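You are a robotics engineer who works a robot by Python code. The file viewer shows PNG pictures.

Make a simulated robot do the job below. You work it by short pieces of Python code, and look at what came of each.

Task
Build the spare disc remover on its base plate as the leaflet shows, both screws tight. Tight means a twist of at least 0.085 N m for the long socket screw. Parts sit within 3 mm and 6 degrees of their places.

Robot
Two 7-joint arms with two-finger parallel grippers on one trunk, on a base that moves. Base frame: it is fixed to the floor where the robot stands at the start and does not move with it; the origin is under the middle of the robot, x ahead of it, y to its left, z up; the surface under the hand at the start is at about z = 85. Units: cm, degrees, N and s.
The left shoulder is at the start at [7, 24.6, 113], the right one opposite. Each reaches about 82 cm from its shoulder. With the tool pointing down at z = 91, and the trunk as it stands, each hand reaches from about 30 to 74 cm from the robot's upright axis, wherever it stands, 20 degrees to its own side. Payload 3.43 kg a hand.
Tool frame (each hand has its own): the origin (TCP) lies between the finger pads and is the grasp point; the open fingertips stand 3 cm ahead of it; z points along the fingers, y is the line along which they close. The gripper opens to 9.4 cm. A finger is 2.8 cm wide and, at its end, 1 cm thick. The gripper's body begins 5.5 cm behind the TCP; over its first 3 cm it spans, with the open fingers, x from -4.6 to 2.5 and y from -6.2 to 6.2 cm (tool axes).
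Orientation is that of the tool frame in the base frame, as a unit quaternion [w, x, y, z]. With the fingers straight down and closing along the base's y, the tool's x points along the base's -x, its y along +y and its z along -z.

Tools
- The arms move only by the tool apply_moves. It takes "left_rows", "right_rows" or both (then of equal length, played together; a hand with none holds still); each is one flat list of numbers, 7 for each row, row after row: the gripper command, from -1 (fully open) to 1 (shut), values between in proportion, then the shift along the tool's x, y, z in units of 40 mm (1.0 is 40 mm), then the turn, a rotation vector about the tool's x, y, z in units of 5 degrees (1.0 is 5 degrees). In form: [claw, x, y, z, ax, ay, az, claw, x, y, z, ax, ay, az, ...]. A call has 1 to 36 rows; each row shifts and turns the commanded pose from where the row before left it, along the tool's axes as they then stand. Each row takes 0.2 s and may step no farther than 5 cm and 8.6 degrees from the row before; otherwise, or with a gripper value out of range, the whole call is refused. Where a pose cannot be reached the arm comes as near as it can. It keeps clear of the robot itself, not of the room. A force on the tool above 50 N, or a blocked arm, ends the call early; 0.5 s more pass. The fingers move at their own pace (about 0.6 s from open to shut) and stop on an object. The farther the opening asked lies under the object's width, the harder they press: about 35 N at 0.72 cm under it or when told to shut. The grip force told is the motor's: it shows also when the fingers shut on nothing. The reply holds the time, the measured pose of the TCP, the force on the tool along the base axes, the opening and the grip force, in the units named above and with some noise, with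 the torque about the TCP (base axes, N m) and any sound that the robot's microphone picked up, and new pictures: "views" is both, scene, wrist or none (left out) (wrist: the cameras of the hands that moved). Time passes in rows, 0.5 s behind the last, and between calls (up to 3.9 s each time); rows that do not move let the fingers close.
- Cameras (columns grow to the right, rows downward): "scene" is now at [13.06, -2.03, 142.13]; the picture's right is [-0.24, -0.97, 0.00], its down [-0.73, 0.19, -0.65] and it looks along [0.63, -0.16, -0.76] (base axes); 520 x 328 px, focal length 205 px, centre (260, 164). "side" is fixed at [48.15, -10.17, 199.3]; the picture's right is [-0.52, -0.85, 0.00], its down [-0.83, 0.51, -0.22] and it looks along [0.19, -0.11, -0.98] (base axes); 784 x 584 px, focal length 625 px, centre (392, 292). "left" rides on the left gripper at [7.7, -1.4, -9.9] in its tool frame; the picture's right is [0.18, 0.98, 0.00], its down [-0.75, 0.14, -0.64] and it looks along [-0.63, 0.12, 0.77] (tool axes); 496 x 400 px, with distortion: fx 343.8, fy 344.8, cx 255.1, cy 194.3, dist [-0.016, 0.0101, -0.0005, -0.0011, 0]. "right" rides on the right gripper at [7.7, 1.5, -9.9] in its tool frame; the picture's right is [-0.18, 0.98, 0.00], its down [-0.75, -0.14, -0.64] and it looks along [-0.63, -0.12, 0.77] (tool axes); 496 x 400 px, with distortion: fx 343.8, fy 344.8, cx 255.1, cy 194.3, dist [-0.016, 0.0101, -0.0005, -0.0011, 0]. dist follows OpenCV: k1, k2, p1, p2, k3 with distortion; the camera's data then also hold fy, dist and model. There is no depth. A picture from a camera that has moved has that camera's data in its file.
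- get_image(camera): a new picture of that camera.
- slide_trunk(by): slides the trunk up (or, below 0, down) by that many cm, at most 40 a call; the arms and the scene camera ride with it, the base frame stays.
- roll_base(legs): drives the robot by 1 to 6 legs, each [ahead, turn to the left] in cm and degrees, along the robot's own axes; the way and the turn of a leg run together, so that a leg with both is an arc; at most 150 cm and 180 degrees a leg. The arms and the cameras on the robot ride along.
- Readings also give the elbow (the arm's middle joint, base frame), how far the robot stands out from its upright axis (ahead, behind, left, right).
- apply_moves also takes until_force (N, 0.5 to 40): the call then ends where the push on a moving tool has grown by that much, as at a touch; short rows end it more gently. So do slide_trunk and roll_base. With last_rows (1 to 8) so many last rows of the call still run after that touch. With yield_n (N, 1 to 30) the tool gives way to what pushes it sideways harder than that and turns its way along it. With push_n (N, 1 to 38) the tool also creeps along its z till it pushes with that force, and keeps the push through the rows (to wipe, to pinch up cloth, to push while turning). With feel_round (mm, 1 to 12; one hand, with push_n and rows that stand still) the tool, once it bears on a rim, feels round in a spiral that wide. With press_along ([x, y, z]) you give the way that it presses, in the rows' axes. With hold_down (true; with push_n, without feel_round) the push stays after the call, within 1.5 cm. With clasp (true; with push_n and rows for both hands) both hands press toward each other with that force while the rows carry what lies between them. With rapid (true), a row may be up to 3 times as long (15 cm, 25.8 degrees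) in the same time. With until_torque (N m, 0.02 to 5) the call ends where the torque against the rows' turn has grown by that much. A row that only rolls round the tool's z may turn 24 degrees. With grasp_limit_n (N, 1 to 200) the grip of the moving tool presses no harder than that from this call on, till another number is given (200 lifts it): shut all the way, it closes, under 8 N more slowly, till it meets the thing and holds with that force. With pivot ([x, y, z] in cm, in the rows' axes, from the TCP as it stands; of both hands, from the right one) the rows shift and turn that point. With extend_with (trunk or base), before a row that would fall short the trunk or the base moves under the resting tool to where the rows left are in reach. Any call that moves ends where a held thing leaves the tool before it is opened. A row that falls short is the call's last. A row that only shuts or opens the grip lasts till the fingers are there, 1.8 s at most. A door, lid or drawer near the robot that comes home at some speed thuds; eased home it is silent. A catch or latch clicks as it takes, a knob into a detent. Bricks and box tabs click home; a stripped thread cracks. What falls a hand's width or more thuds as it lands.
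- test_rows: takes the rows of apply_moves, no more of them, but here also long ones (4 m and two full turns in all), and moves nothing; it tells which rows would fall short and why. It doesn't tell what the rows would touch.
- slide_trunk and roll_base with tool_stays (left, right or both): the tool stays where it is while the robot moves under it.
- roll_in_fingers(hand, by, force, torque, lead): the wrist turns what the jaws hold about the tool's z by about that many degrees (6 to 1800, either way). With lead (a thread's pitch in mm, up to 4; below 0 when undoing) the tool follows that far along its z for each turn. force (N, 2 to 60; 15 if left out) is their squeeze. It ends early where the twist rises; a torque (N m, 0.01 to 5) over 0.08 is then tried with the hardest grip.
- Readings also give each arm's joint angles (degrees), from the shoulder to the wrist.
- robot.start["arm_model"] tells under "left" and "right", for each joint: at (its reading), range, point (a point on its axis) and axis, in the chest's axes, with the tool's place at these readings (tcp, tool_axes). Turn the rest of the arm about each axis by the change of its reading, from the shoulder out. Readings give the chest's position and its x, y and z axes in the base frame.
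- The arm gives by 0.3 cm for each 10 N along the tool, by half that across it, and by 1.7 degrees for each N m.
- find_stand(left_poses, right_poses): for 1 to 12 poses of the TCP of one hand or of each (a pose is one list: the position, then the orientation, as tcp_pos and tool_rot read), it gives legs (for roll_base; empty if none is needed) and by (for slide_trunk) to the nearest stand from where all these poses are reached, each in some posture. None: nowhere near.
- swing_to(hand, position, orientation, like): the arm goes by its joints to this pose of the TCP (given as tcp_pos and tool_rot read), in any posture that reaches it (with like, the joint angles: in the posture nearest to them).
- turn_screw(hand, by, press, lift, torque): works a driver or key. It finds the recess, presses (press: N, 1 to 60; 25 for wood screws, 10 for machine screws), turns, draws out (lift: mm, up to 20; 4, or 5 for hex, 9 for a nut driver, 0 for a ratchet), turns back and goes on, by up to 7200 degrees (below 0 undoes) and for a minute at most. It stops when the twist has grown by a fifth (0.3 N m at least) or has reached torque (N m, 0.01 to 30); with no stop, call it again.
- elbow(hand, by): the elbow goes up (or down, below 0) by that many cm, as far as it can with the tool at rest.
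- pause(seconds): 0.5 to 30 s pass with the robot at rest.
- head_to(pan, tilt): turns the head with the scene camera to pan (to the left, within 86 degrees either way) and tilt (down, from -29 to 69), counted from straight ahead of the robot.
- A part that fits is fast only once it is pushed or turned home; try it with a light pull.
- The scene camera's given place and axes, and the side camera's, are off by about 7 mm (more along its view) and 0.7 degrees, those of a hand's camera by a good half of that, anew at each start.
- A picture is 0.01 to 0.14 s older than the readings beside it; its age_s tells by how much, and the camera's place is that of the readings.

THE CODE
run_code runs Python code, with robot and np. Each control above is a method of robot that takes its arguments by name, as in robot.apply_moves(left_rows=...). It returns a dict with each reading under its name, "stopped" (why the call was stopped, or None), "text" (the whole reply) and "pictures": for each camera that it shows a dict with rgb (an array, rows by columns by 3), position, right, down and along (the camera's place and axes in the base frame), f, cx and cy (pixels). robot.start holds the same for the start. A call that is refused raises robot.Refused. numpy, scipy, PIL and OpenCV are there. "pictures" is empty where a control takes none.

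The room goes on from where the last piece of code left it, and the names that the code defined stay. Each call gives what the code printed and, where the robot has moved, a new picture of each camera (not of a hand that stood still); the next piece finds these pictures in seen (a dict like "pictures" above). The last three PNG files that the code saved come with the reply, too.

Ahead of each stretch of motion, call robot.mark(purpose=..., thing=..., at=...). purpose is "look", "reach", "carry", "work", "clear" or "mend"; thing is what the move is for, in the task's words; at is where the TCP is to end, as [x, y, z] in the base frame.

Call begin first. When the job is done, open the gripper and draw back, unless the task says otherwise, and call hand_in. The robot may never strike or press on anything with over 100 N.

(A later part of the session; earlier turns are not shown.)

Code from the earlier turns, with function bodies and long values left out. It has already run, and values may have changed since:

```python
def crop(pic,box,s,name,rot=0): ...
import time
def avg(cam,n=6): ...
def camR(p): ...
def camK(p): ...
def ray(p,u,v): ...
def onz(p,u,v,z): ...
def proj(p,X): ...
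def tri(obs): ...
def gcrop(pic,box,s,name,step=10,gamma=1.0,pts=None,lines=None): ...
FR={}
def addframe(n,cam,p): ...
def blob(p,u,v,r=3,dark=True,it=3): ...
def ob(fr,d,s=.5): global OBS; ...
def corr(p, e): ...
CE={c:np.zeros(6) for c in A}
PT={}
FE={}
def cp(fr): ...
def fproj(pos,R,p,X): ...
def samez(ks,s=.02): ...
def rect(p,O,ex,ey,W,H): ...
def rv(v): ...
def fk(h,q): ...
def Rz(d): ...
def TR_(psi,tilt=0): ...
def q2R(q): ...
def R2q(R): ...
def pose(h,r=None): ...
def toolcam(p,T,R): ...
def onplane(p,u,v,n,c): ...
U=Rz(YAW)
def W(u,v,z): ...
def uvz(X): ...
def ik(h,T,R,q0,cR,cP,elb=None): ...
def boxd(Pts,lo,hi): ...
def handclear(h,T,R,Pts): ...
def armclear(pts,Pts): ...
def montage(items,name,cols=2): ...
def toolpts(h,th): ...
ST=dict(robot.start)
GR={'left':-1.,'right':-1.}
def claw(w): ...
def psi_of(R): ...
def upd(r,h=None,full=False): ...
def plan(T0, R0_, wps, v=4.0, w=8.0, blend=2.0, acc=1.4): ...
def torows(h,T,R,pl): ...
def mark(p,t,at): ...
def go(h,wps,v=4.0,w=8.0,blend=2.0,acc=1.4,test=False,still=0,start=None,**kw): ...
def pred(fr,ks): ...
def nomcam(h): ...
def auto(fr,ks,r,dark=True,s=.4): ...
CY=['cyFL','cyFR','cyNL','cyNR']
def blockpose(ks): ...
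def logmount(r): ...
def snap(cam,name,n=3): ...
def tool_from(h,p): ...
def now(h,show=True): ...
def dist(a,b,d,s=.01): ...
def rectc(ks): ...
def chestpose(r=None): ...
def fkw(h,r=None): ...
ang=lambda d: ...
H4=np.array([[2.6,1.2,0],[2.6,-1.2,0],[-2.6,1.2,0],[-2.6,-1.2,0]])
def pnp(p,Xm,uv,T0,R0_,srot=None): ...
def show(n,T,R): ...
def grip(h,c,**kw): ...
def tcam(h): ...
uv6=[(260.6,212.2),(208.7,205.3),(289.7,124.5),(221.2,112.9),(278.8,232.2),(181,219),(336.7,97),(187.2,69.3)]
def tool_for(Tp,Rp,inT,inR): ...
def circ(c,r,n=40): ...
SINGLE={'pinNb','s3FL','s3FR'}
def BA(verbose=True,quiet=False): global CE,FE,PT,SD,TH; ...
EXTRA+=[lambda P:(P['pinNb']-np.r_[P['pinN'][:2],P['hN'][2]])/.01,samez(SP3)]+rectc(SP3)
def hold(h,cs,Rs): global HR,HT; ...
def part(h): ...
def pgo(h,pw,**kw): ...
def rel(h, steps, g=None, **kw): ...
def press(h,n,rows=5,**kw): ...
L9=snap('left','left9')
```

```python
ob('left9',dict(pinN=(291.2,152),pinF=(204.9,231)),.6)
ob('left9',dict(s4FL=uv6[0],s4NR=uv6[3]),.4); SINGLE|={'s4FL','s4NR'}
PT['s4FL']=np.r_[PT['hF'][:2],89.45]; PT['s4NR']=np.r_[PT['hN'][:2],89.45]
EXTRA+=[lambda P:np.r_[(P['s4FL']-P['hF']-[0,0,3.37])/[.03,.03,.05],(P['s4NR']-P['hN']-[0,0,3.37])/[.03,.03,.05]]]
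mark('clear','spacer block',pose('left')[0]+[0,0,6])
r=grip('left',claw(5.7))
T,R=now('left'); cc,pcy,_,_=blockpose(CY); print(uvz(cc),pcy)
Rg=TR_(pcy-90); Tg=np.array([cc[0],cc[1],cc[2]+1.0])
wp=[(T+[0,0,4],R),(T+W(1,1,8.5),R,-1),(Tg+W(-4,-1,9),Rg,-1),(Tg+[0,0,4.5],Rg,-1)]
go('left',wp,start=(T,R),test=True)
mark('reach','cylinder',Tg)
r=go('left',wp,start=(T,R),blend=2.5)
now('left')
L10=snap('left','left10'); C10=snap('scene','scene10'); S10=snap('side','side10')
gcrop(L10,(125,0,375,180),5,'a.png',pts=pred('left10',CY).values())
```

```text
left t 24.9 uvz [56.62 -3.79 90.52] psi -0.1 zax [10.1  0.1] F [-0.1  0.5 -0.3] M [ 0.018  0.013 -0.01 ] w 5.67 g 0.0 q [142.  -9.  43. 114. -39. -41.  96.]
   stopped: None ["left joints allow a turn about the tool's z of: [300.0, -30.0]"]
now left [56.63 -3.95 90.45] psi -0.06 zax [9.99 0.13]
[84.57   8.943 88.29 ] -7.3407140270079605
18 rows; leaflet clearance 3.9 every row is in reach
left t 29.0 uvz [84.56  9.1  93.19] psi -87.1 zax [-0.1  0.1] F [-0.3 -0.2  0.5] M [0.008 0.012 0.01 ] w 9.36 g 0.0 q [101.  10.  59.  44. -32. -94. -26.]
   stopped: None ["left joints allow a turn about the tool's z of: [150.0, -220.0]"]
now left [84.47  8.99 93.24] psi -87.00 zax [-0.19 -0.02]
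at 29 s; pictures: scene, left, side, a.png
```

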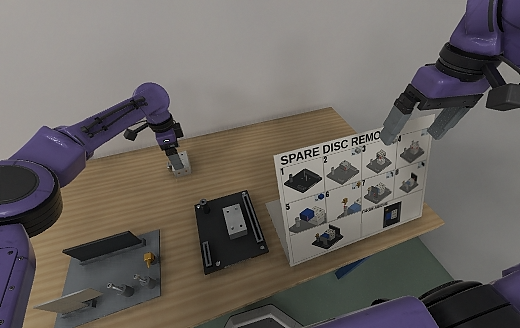

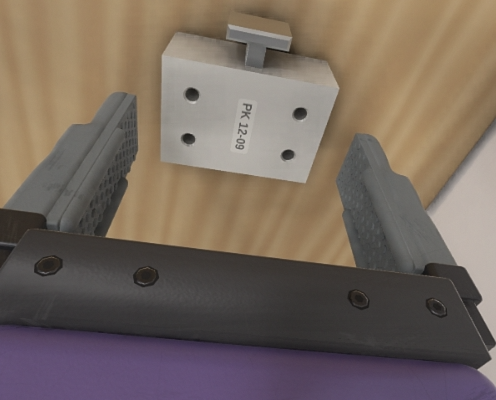

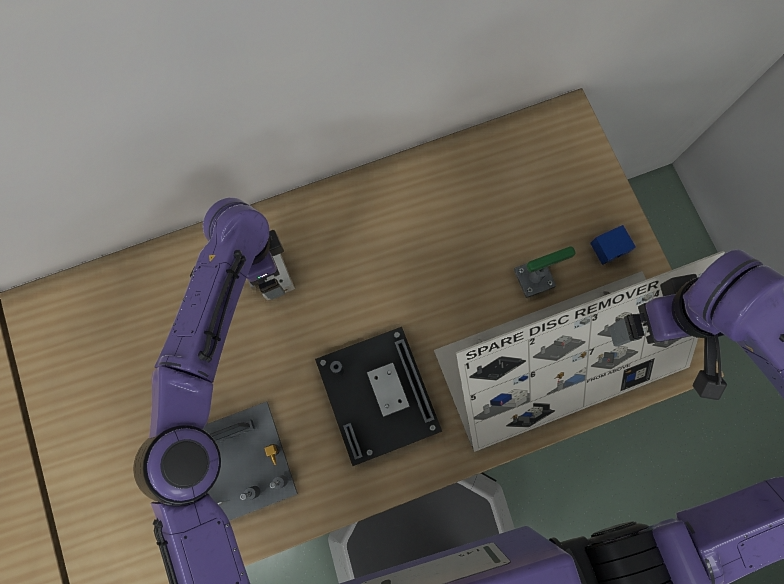

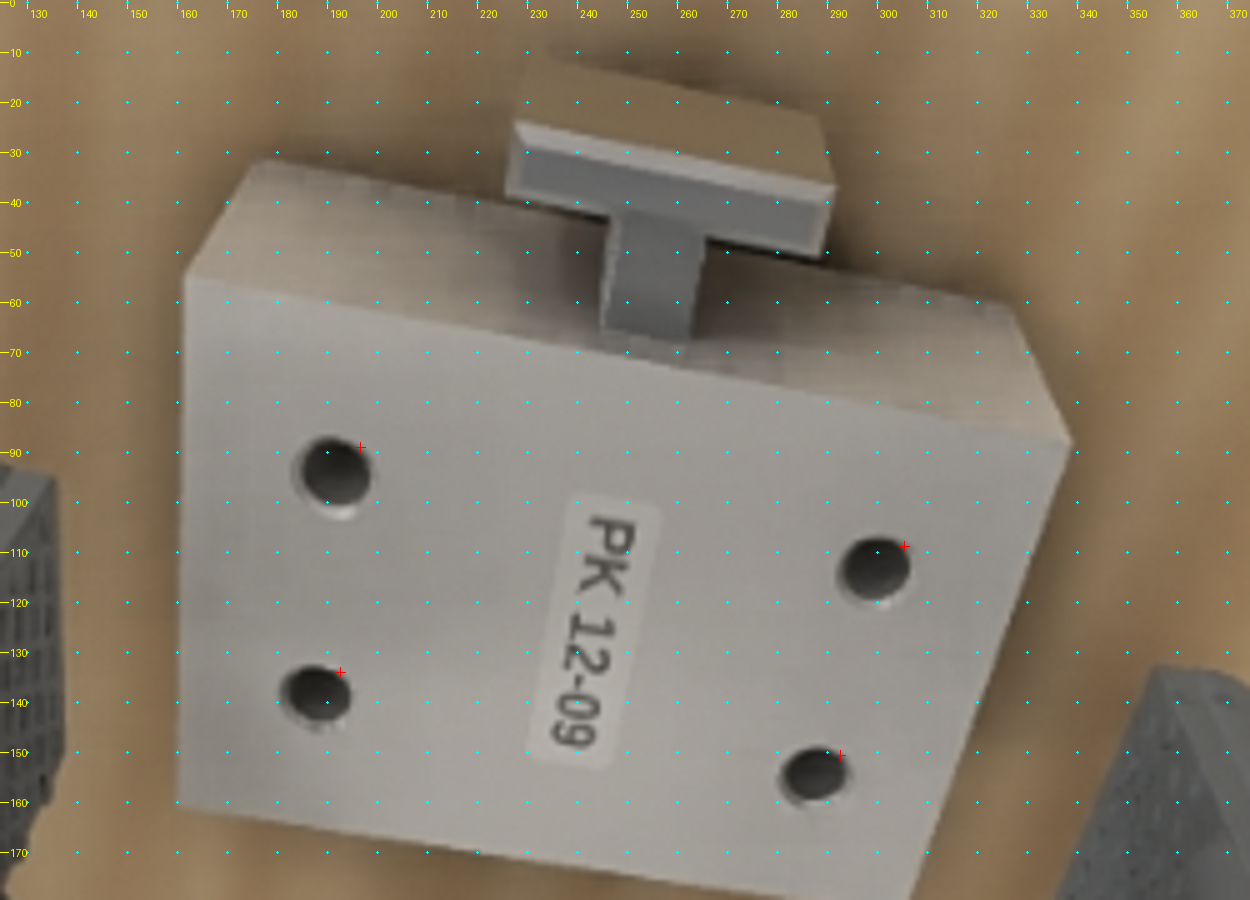

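```python
uv10=[(299.4,114),(287.4,155),(191.2,95),(187.8,139.2)]
ob('left10',dict(zip(CY,uv10)),.4)
t=time.time(); BA(CY+['pinF','pinN','hN','hF','s4FL']); print(time.time()-t)
for f in FE:
    if f.startswith('left'): print(f,np.round(uvz(cp(f)['position']-corr(FR[f][1],CE[FR[f][0]])['position']),2),np.round(np.degrees(FE[f][3:]),2))
def raw(f): return corr(FR[f][1],CE[FR[f][0]])
p=raw('left10')
cy,Rcy=pnp(p,H4,uv10,cc,Rz(pcy),[.05,.05,10]); show('cyl',cy,Rcy)
loc=lambda X:np.round(Rcy.T@(X-cy),2)
print('corners',[loc(onz(p,u,v,cy[2])) for u,v in[(161.6,54.3),(339,87.6),(159.8,160.8)]])
print('bottom',[loc(onplane(p,u,v,Rcy[:,1],Rcy[:,1]@cy+2.8)) for u,v in[(175.5,31.5),(327,60.5),(244.5,65.3),(262.5,68.7)]])
for dz in[-.5,-.7,-.9]: print(dz,[loc(onz(p,u,v,cy[2]+dz)) for u,v in[(227.4,23.6),(291.8,36.8),(288.6,51),(225.4,38.6),(246.6,43),(265.6,46.7)]])
```

```text
TH [ 1.364  2.999  0.053  2.434  2.14   3.899 -6.388  0.018]
scene [ 0.111 -0.028  0.408] [-0.421  0.186  0.208] sd [0.16  0.186 0.167] [0.167 0.143 0.121]
side [ 0.144 -0.104  0.414] [ 0.072 -0.073 -0.542] sd [0.292 0.312 0.201] [0.159 0.148 0.097]
left [ 0.385  0.077 -0.596] [-0.207  0.206  0.04 ] sd [0.022 0.052 0.098] [0.114 0.088 0.068]
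right [-0.045 -0.314 -0.442] [0.068 0.068 0.39 ] sd [0.027 0.051 0.097] [0.114 0.099 0.08 ]
scene0 0.19 ; side0 0.13 ; left0 0.22 ; right0 0.15 ; right1 0.09 ; left2 0.12 ; scene2 0.11 ; scene3 0.07 ; left4 0.13 ; scene4 0.13 ; left5 0.08 ; left7 0.22 ; left8 0.20 ; left9 0.02 ; left10 0.09 ; leftT 0.22 ; rightT 0.31 ; 
pinF uvz [59.186 -4.981 91.017] [0.081 0.048 0.113]
pinN uvz [54.003 -2.585 91.016] [0.069 0.044 0.114]
hF uvz [59.173 -2.591 86.256] [0.084 0.051 0.115]
hN uvz [54.008 -4.981 86.258] [0.069 0.046 0.115]
cyFL uvz [86.912 10.184 88.473] [0.074 0.059 0.112]
cyFR uvz [87.036  7.787 88.473] [0.075 0.059 0.112]
cyNL uvz [81.72   9.919 88.481] [0.074 0.056 0.112]
cyNR uvz [81.842  7.522 88.48 ] [0.075 0.056 0.112]
s4FL uvz [59.172 -2.589 89.624] [0.088 0.048 0.116]
2.3983805179595947
left0 [ 0.01 -0.02  0.02] [ 0.02 -0.03 -0.03]
left2 [-0.05 -0.04  0.04] [ 0.01 -0.07 -0.01]
left3 [-0.03 -0.02 -0.02] [0.07 0.   0.  ]
left4 [0.01 0.03 0.03] [-0.03  0.02  0.  ]
left5 [-0.01 -0.05 -0.05] [ 0.03 -0.02 -0.01]
left7 [-0.04  0.07  0.  ] [0.02 0.03 0.05]
left8 [ 0.    0.03 -0.03] [0.   0.01 0.02]
left9 [-0.01 -0.06 -0.  ] [ 0.01 -0.02 -0.  ]
left10 [ 0.02  0.1  -0.  ] [0.05 0.02 0.02]
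  pnp rms px 0.06
cyl [84.354  8.72  88.462] rotvec(table axes) [-0.    0.    3.03]
corners [array([-3.97,  2.82, -0.  ]), array([4.03, 2.81, 0.  ]), array([-3.99, -2.81, -0.  ])]
bottom [array([-4.  ,  2.8 , -3.52]), array([ 4.08,  2.8 , -3.65]), array([-0.37,  2.8 , -0.59]), array([ 0.47,  2.8 , -0.59])]
-0.5 [array([-1.37,  4.42, -0.5 ]), array([ 1.43,  4.41, -0.5 ]), array([ 1.44,  3.81, -0.5 ]), array([-1.37,  3.81, -0.5 ]), array([-0.44,  3.8 , -0.5 ]), array([ 0.4,  3.8, -0.5])]
-0.7 [array([-1.37,  4.37, -0.7 ]), array([ 1.46,  4.36, -0.7 ]), array([ 1.47,  3.75, -0.7 ]), array([-1.38,  3.75, -0.7 ]), array([-0.43,  3.74, -0.7 ]), array([ 0.42,  3.74, -0.7 ])]
-0.9 [array([-1.38,  4.32, -0.9 ]), array([ 1.49,  4.31, -0.9 ]), array([ 1.5,  3.7, -0.9]), array([-1.38,  3.69, -0.9 ]), array([-0.43,  3.68, -0.9 ]), array([ 0.44,  3.69, -0.9 ])]
at 29 s; pictures: none, as the robot has not moved
```

```python
pcy=np.degrees(np.arctan2(Rcy[1,0],Rcy[0,0])); Rg=TR_(pcy-90); Tg=cy+[0,0,1.0]
r=go('left',[(Tg+[0,0,2.3],Rg),(Tg,Rg)],start=now('left'),v=1.6,acc=.9,blend=.6,views='none')
r=grip('left',1)
now('left')
L11=snap('left','left11'); gcrop(L11,(115,20,385,230),4.6,'a.png')
```

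```text
now left [84.47  8.99 93.24] psi -87.00 zax [-0.19 -0.02]
left t 30.3 uvz [84.53  8.89 89.68] psi -87.0 zax [0. 0.] F [0.3 0.4 0.6] M [-0.005  0.03  -0.02 ] w 9.36 g 0.0 q [ 97.   9.  60.  43. -36. -91. -27.]
   stopped: None ["left joints allow a turn about the tool's z of: [150.0, -220.0]"]
left t 31.2 uvz [84.52  8.85 89.65] psi -87.0 zax [0. 0.] F [-0.4  0.4  1.1] M [ 0.069 -0.099 -0.01 ] w 7.98 g 34.6 q [ 97.   9.  60.  43. -36. -91. -27.]
   stopped: None ["left joints allow a turn about the tool's z of: [150.0, -220.0]"]
now left [84.49  8.93 89.43] psi -86.93 zax [ 0.02 -0.01]
at 31 s; pictures: scene, left, side, a.png
```

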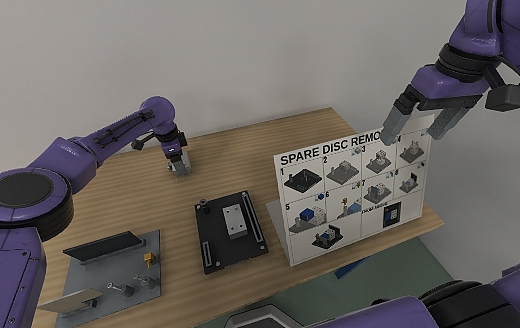

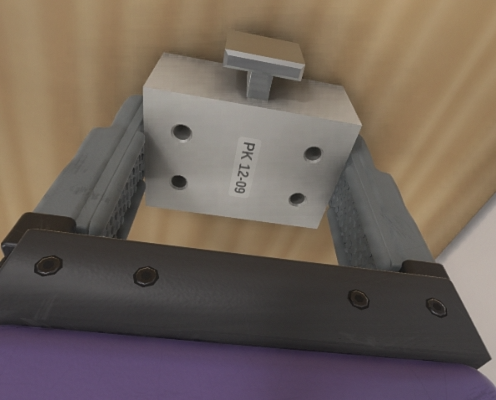

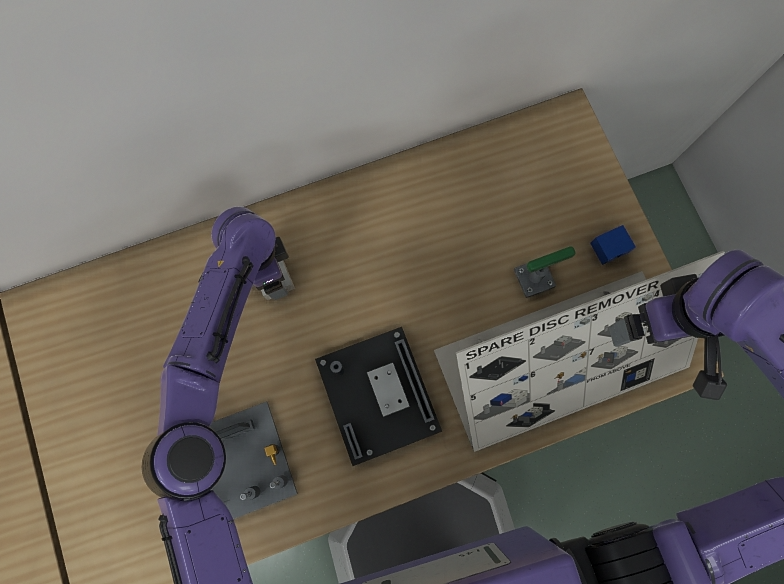

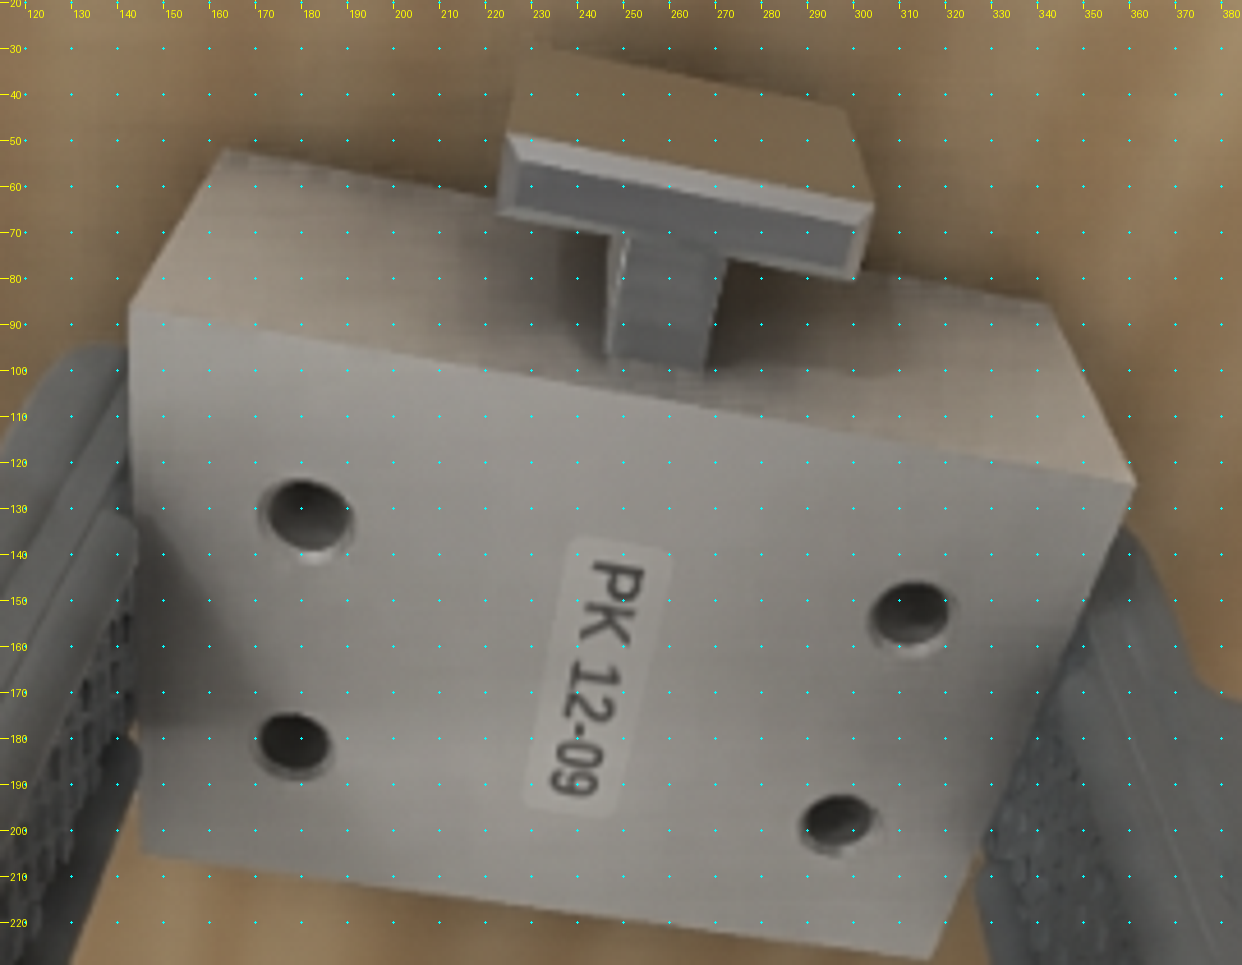

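```python
C4c=np.array([[4,2.8,0],[4,-2.8,0],[-4,2.8,0],[-4,-2.8,0]])
uv11=[(312.7,154.1),(296.9,199),(181.2,132.8),(178.3,182),(361.6,124.3),(316.5,228.2),(142.6,85.9),(145,204.7)]
T,R=now('left'); p=raw('left11')
cy,Rcy=pnp(p,np.r_[H4,C4c],uv11,cy,Rcy); show('cyl',cy,Rcy); hold('left',cy,Rcy); print(HT,HR)
print('bottom',[loc(onplane(p,u,v,Rcy[:,1],Rcy[:,1]@cy+2.8)) for u,v in[(163,51.7),(342.5,86),(246,97.3),(268,100.5)]])
print('head',[loc(onplane(p,u,v,Rcy[:,1],Rcy[:,1]@cy+4.4)) for u,v in[(224.8,48.2),(304.6,63.8),(298.3,43)]])
pc=(PT['pinF']+PT['pinN'])/2
Th,Rh=tool_for(pc+[0,0,5.0],U,HT,HR); print(uvz(Th))
wp=[(T+W(-1,-.5,5),R),(T+W(-7,-4,9),R),(Th+W(2,1,1.6),Rh),(Th,Rh)]
go('left',wp,start=(T,R),test=True)
mark('carry','cylinder',Th-[0,0,2.8])
r=go('left',wp,start=(T,R),blend=3)
part('left')
L12=snap('left','left12'); p=cp('left12')
spc=np.r_[pc[:2],PT['s4FL'][2]]
E=[spc+U@np.array(x) for x in[[-4,2.4,0],[4,2.4,0],[4,2.4,-3.37],[-4,2.4,-3.37]]]
gcrop(L12,(115,0,385,230),4.6,'a.png',gamma=.7,pts=list(proj(p,E))+uv11)
```

```text
now left [84.49  8.93 89.43] psi -86.93 zax [ 0.02 -0.01]
  pnp rms px 0.15
cyl [84.506  8.833 88.342] rotvec(table axes) [ 0.01 -0.09  2.99]
[-0.101  0.007  1.09 ] [[-0.001  1.    -0.   ]
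 [ 1.     0.001 -0.001]
 [-0.001 -0.    -1.   ]]
bottom [array([-4.02,  2.8 , -3.59]), array([ 4.  ,  2.8 , -3.56]), array([-0.39,  2.8 , -0.56]), array([ 0.45,  2.8 , -0.62])]
head [array([-1.39,  4.4 , -0.54]), array([ 1.4 ,  4.4 , -0.54]), array([ 1.42,  4.4 , -2.89])]
[56.589 -3.682 97.106]
12 rows; leaflet clearance 5.8 every row is in reach
left t 34.1 uvz [56.59 -3.45 97.16] psi -90.1 zax [-0.1  0.1] F [ 0.3  0.2 -3.6] M [ 0.004 -0.02  -0.01 ] w 7.98 g 34.8 q [126.  13.  63. 109. -38. -77.  16.]
   stopped: None ["left joints allow a turn about the tool's z of: [240.0, -180.0]"]
part [56.51  -3.679 95.904] rotvec(table axes) [ 0.05  0.05 -0.17]
at 34 s; pictures: scene, left, side, a.png
```

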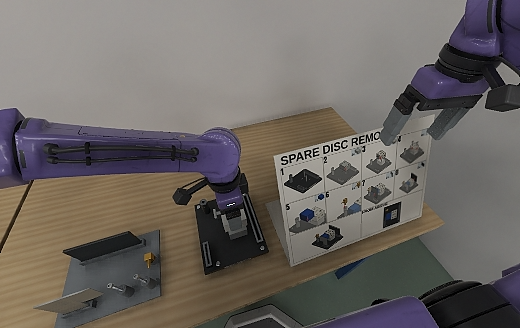

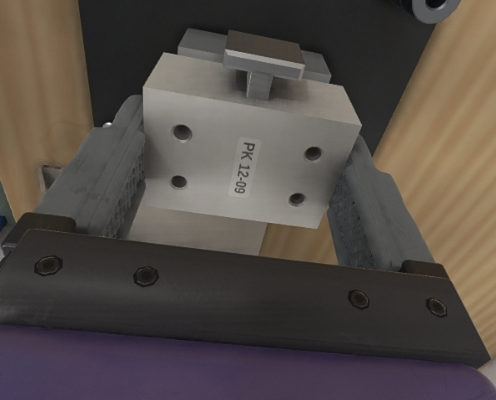

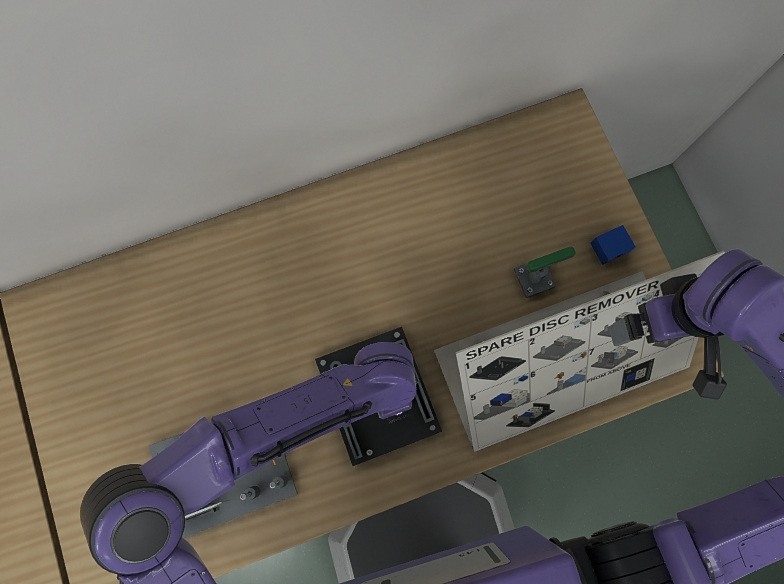

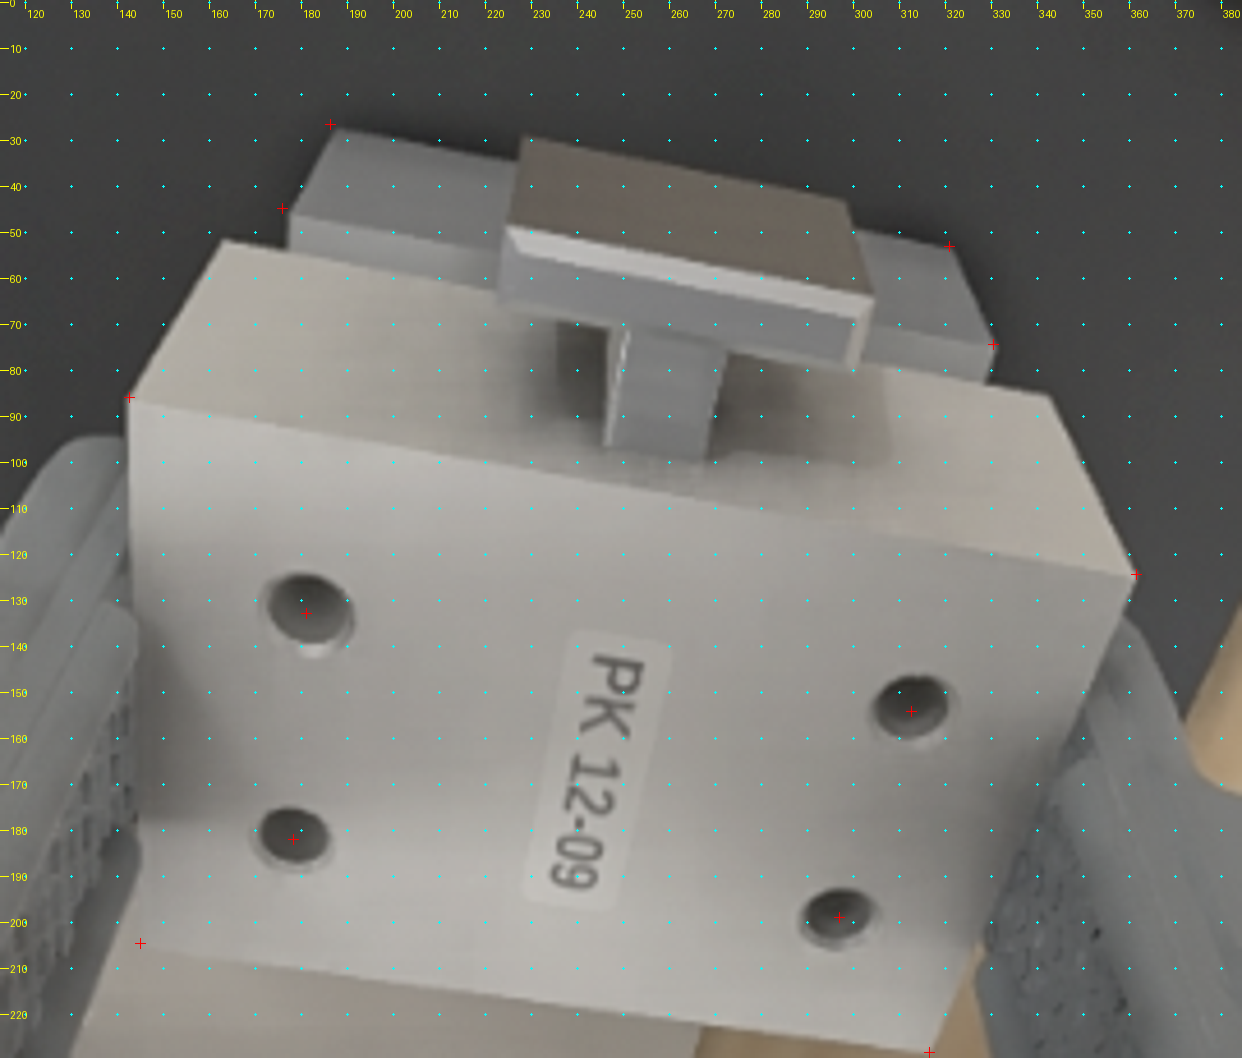

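```python
Em=np.array([[-4,2.4,0],[4,2.4,0],[4,2.4,-3.39],[-4,2.4,-3.39]])
s_,Rs_=pnp(p,Em,[(177.3,45.8),(331.2,75),(321.7,53.3),(187.3,27.3)],spc,U,[.1,.1,.3]); show('spacer',s_,Rs_)
a,b=part('left'); d=uvz(s_-a); print(d)
r=rel('left',[(d[0],d[1],-.6,2),(0,0,-.35,1)])
a,b=part('left')
L13=snap('left','left13'); p=cp('left13')
montage([(L13,(160,20,210,70),10,dict(gamma=.7,pts=proj(p,s_+Em@Rs_.T))),(L13,(300,45,350,95),10,dict(gamma=.7,pts=proj(p,s_+Em@Rs_.T)))],'a.png')
```

```text
pnp rms px 0.11
spacer [56.657 -3.815 89.608] rotvec(table axes) [0.01 0.   0.09]
part [56.51  -3.679 95.904] rotvec(table axes) [ 0.05  0.05 -0.17]
[ 0.147 -0.136 -6.297]
left t 35.1 uvz [56.69 -3.65 96.28] psi -90.1 zax [-0.1  0.1] F [-0.4 -0.9 -3.4] M [ 0.03   0.005 -0.01 ] w 7.98 g 34.5 q [125.  13.  62. 108. -39. -76.  16.]
   stopped: None ["left joints allow a turn about the tool's z of: [240.0, -180.0]"]
part [56.587 -3.759 95.116] rotvec(table axes) [ 0.03  0.08 -0.18]
at 35 s; pictures: scene, left, side, a.png
```

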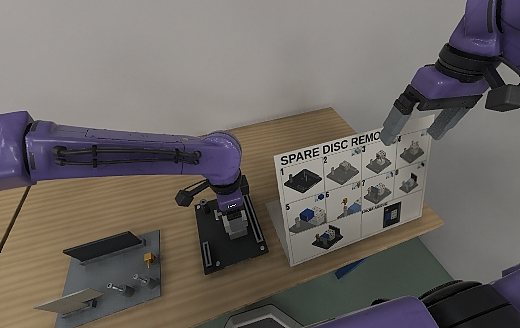

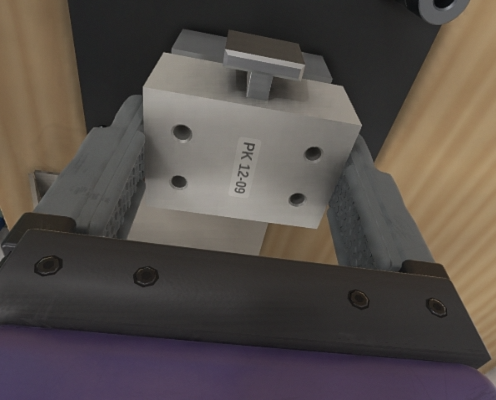

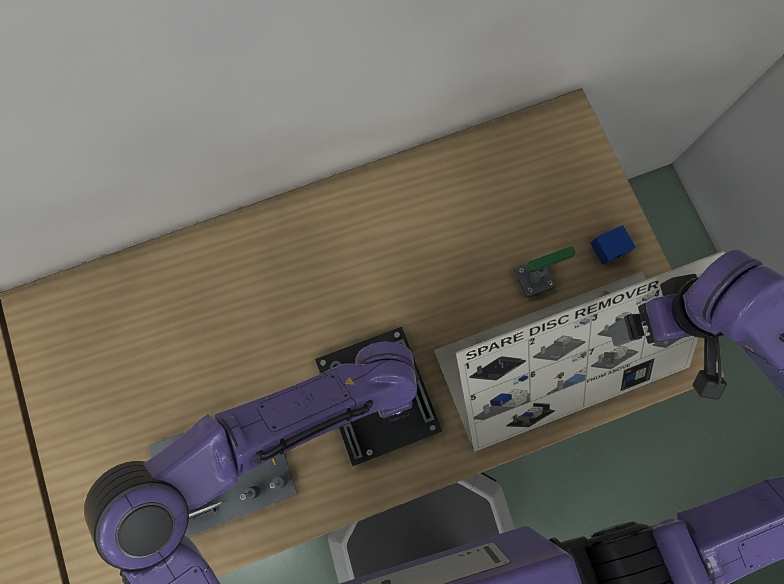

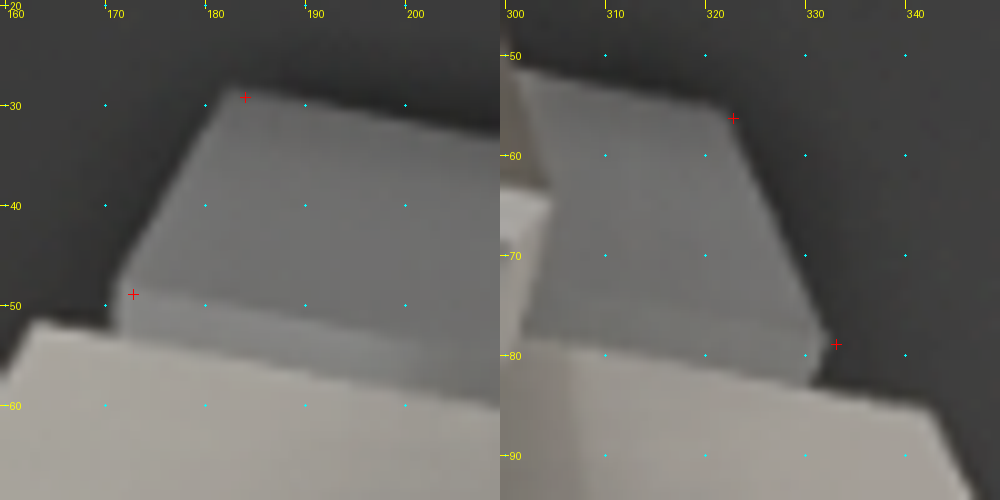

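```python
r=rel('left',[(0,0,-.3,1),(0,0,-2.1,13)],until_force=9)
a,b=part('left')
```

```text
left t 38.5 uvz [56.65 -3.65 94.32] psi -90.1 zax [0. 0.] F [ 0.3  0.5 -2.4] M [-0.021 -0.055  0.03 ] w 7.98 g 35.3 q [123.  12.  61. 108. -42. -74.  16.]
   stopped: stopped in row 14 (left hand): the force on the tool changed by as much as was asked; the commanded pose now lies on the row's line, as far along as the tool got ["left joints allow a turn about the tool's z of: [240.0, -170.0]", "stopped in row 14 (left hand): the force on the tool changed by as much as was asked; the commanded pose now lies on the row's line, as far along as the tool got"]
part [56.556 -3.884 93.255] rotvec(table axes) [ 0.05  0.01 -0.29]
at 39 s; pictures: scene, left, side
```

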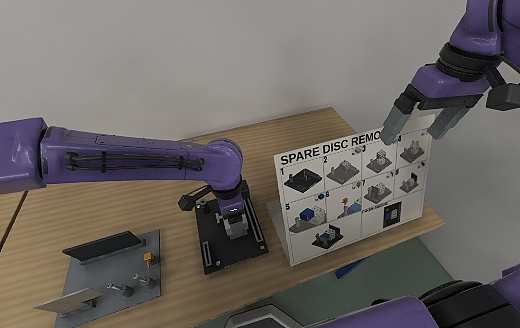

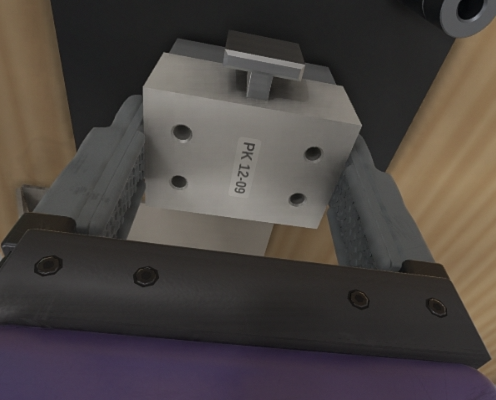

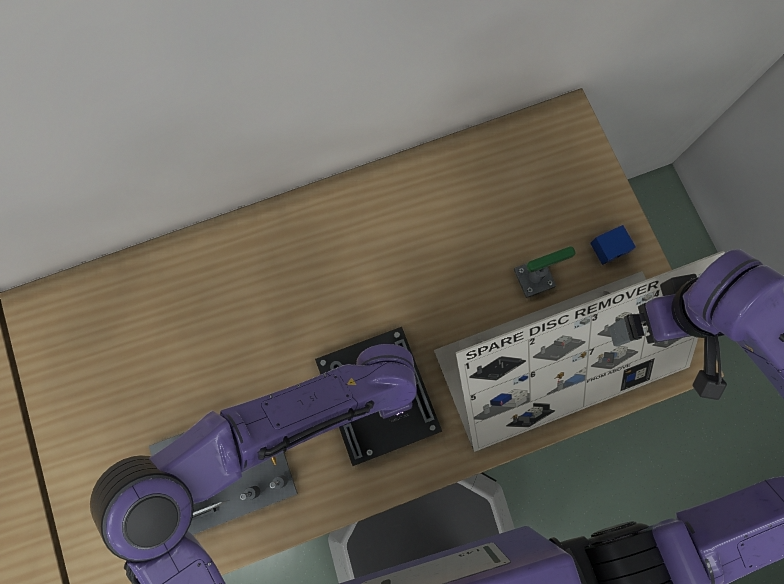

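```python
L14=snap('left','left14')
ob('left14',dict(zip(['cFL','cFR','cNL','cNR'],uv11)),.4); CP=['cFL','cFR','cNL','cNR']; SINGLE|=set(CP)
for k,x in zip(CP,H4): PT[k]=np.r_[pc[:2],93.22]+U@x
EXTRA+=rectc(CP)+[samez(CP),lambda P:np.r_[(P['cFL']-P['hF']-[0,0,7])/[.03,.03,.04],(P['cNR']-P['hN']-[0,0,7])/[.03,.03,.04]]]
S=cp('side0'); C=cp('scene0')
print('leaflet TR',uvz(tri([(S,724.5,252),(C,464,101)])[0]),'TL',uvz(tri([(S,456,353),(cp('scene2'),273,154.5)])[0]),'BL',uvz(tri([(S,474,451.5),(C,301,212)])[0]))
mark('clear','cylinder',pose('left')[0]+[0,0,8])
r=grip('left',claw(9))
r=upd(robot.slide_trunk(by=8))
assert ST['left_tcp_pos'][2]>101 and ST['right_tcp_pos'][2]>123
mark('reach','long socket screw',W(55.8,9.9,102.3))
r=upd(robot.roll_base(legs=[[0,20]]))
print(ST['chest position'],ST['robot x, y, heading'])
gcrop(L14,(400,0,496,70),10,'a.png',gamma=.7,pts=pred('left14',['post']).values())
```

```text
leaflet TR [ 56.225 -56.095 111.792] TL [ 56.444 -14.058 111.58 ] BL [ 41.297 -14.268  85.438]
left t 39.1 uvz [56.67 -3.68 94.32] psi -90.1 zax [0. 0.] F [-1.  -0.8 -0.4] M [-0.014 -0.033  0.04 ] w 8.99 g 0.0 q [123.  12.  61. 108. -42. -74.  16.]
   stopped: None ["left joints allow a turn about the tool's z of: [240.0, -170.0]"]
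left t 40.8 uvz [ 56.64  -3.77 102.26] psi -90.1 zax [-0.1  0.1] F [-0.4  0.5 -0.1] M [-0.038 -0.017  0.   ] w 8.99 g 0.0 q [123.  12.  61. 108. -42. -73.  16.]
right t 40.8 uvz [ 49.81 -40.1  124.89] psi -10.5 zax [0.2 0.1] F [ 1.1  0.3 -0.3] M [-0.013  0.018  0.   ] w 9.42 g 0.0 q [ 170.   81.   46.  115.   10. -164.  116.]
   stopped: None []
left t 43.0 uvz [ 55.95   9.55 102.3 ] psi -70.6 zax [0.1 0.1] F [-0.6 -1.1 -0.2] M [ 0.002 -0.01   0.02 ] w 8.99 g 0.0 q [123.  12.  61. 108. -42. -73.  16.]
right t 43.0 uvz [ 61.73 -27.   125.08] psi 9.0 zax [0.2 0.2] F [-0.6 -0.7  1. ] M [-0.035  0.024  0.01 ] w 9.42 g 0.0 q [ 170.   81.   47.  115.    9. -163.  115.]
   stopped: None []
[17.46, -2.3, 121.09] [17.64, -2.48, 4.5]
at 43 s; pictures: scene, right, left, side, a.png
```

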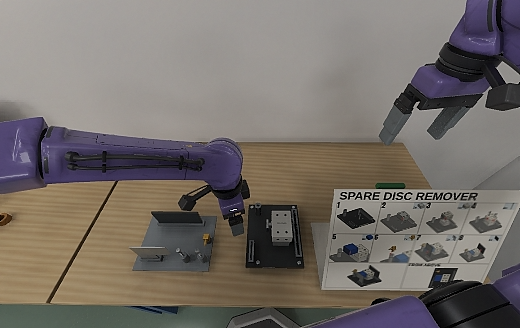

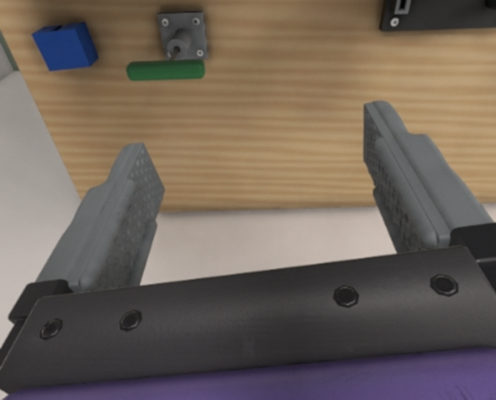

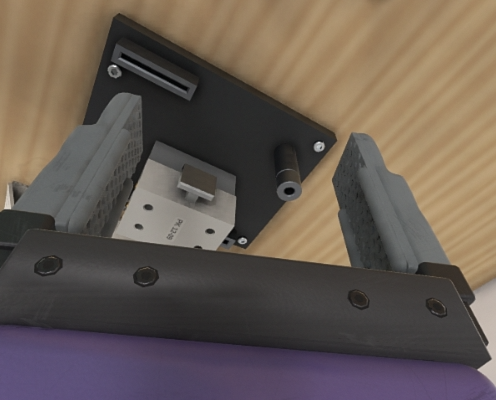

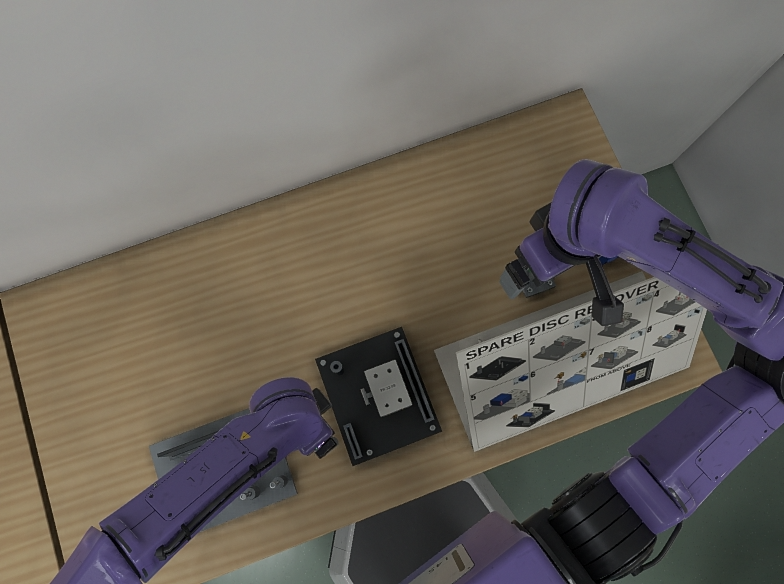

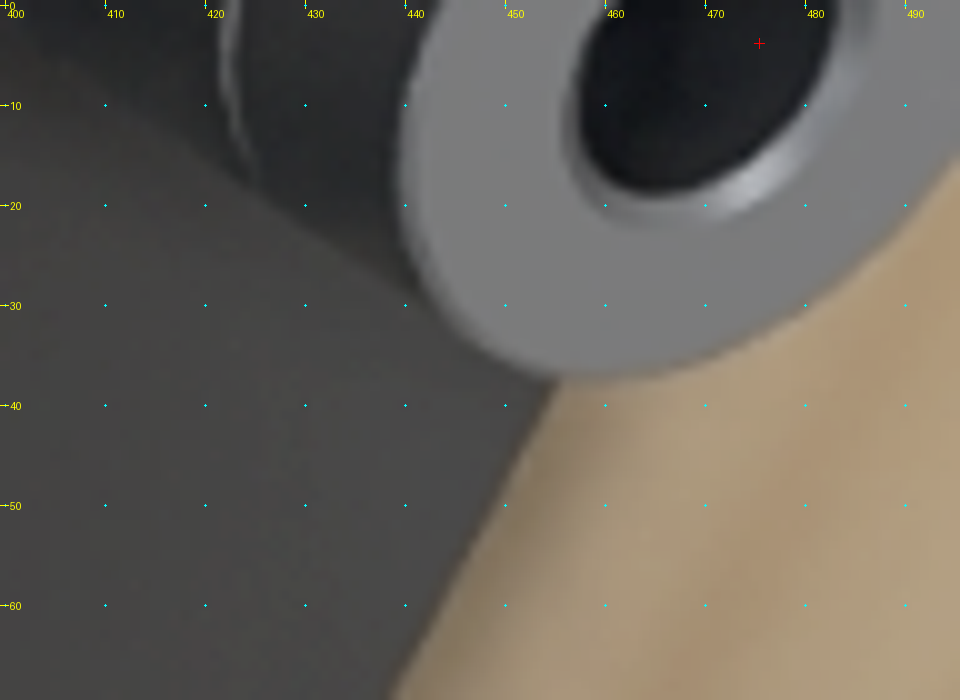

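```python
L15=snap('left','left15'); R15=snap('right','right15'); S15=snap('side','side15'); C15=snap('scene','scene15')
ks=['pNL','pFL','pFR','sNL','sFL','post','ssF','ssN']+CP
gcrop(L15,(95,5,220,115),9,'a.png',gamma=.6,pts=pred('left15',ks).values())
gcrop(L15,(120,120,345,260),6,'b.png',gamma=.6,pts=pred('left15',ks).values())
montage([(R15,(20,0,220,90),7,dict(gamma=.6)),(R15,(360,0,496,45),9,dict(gamma=.6,pts=pred('right15',['pFR','lsF']).values()))],'c.png',1)
```

```text
at 43 s; pictures: a.png, b.png, c.png
```

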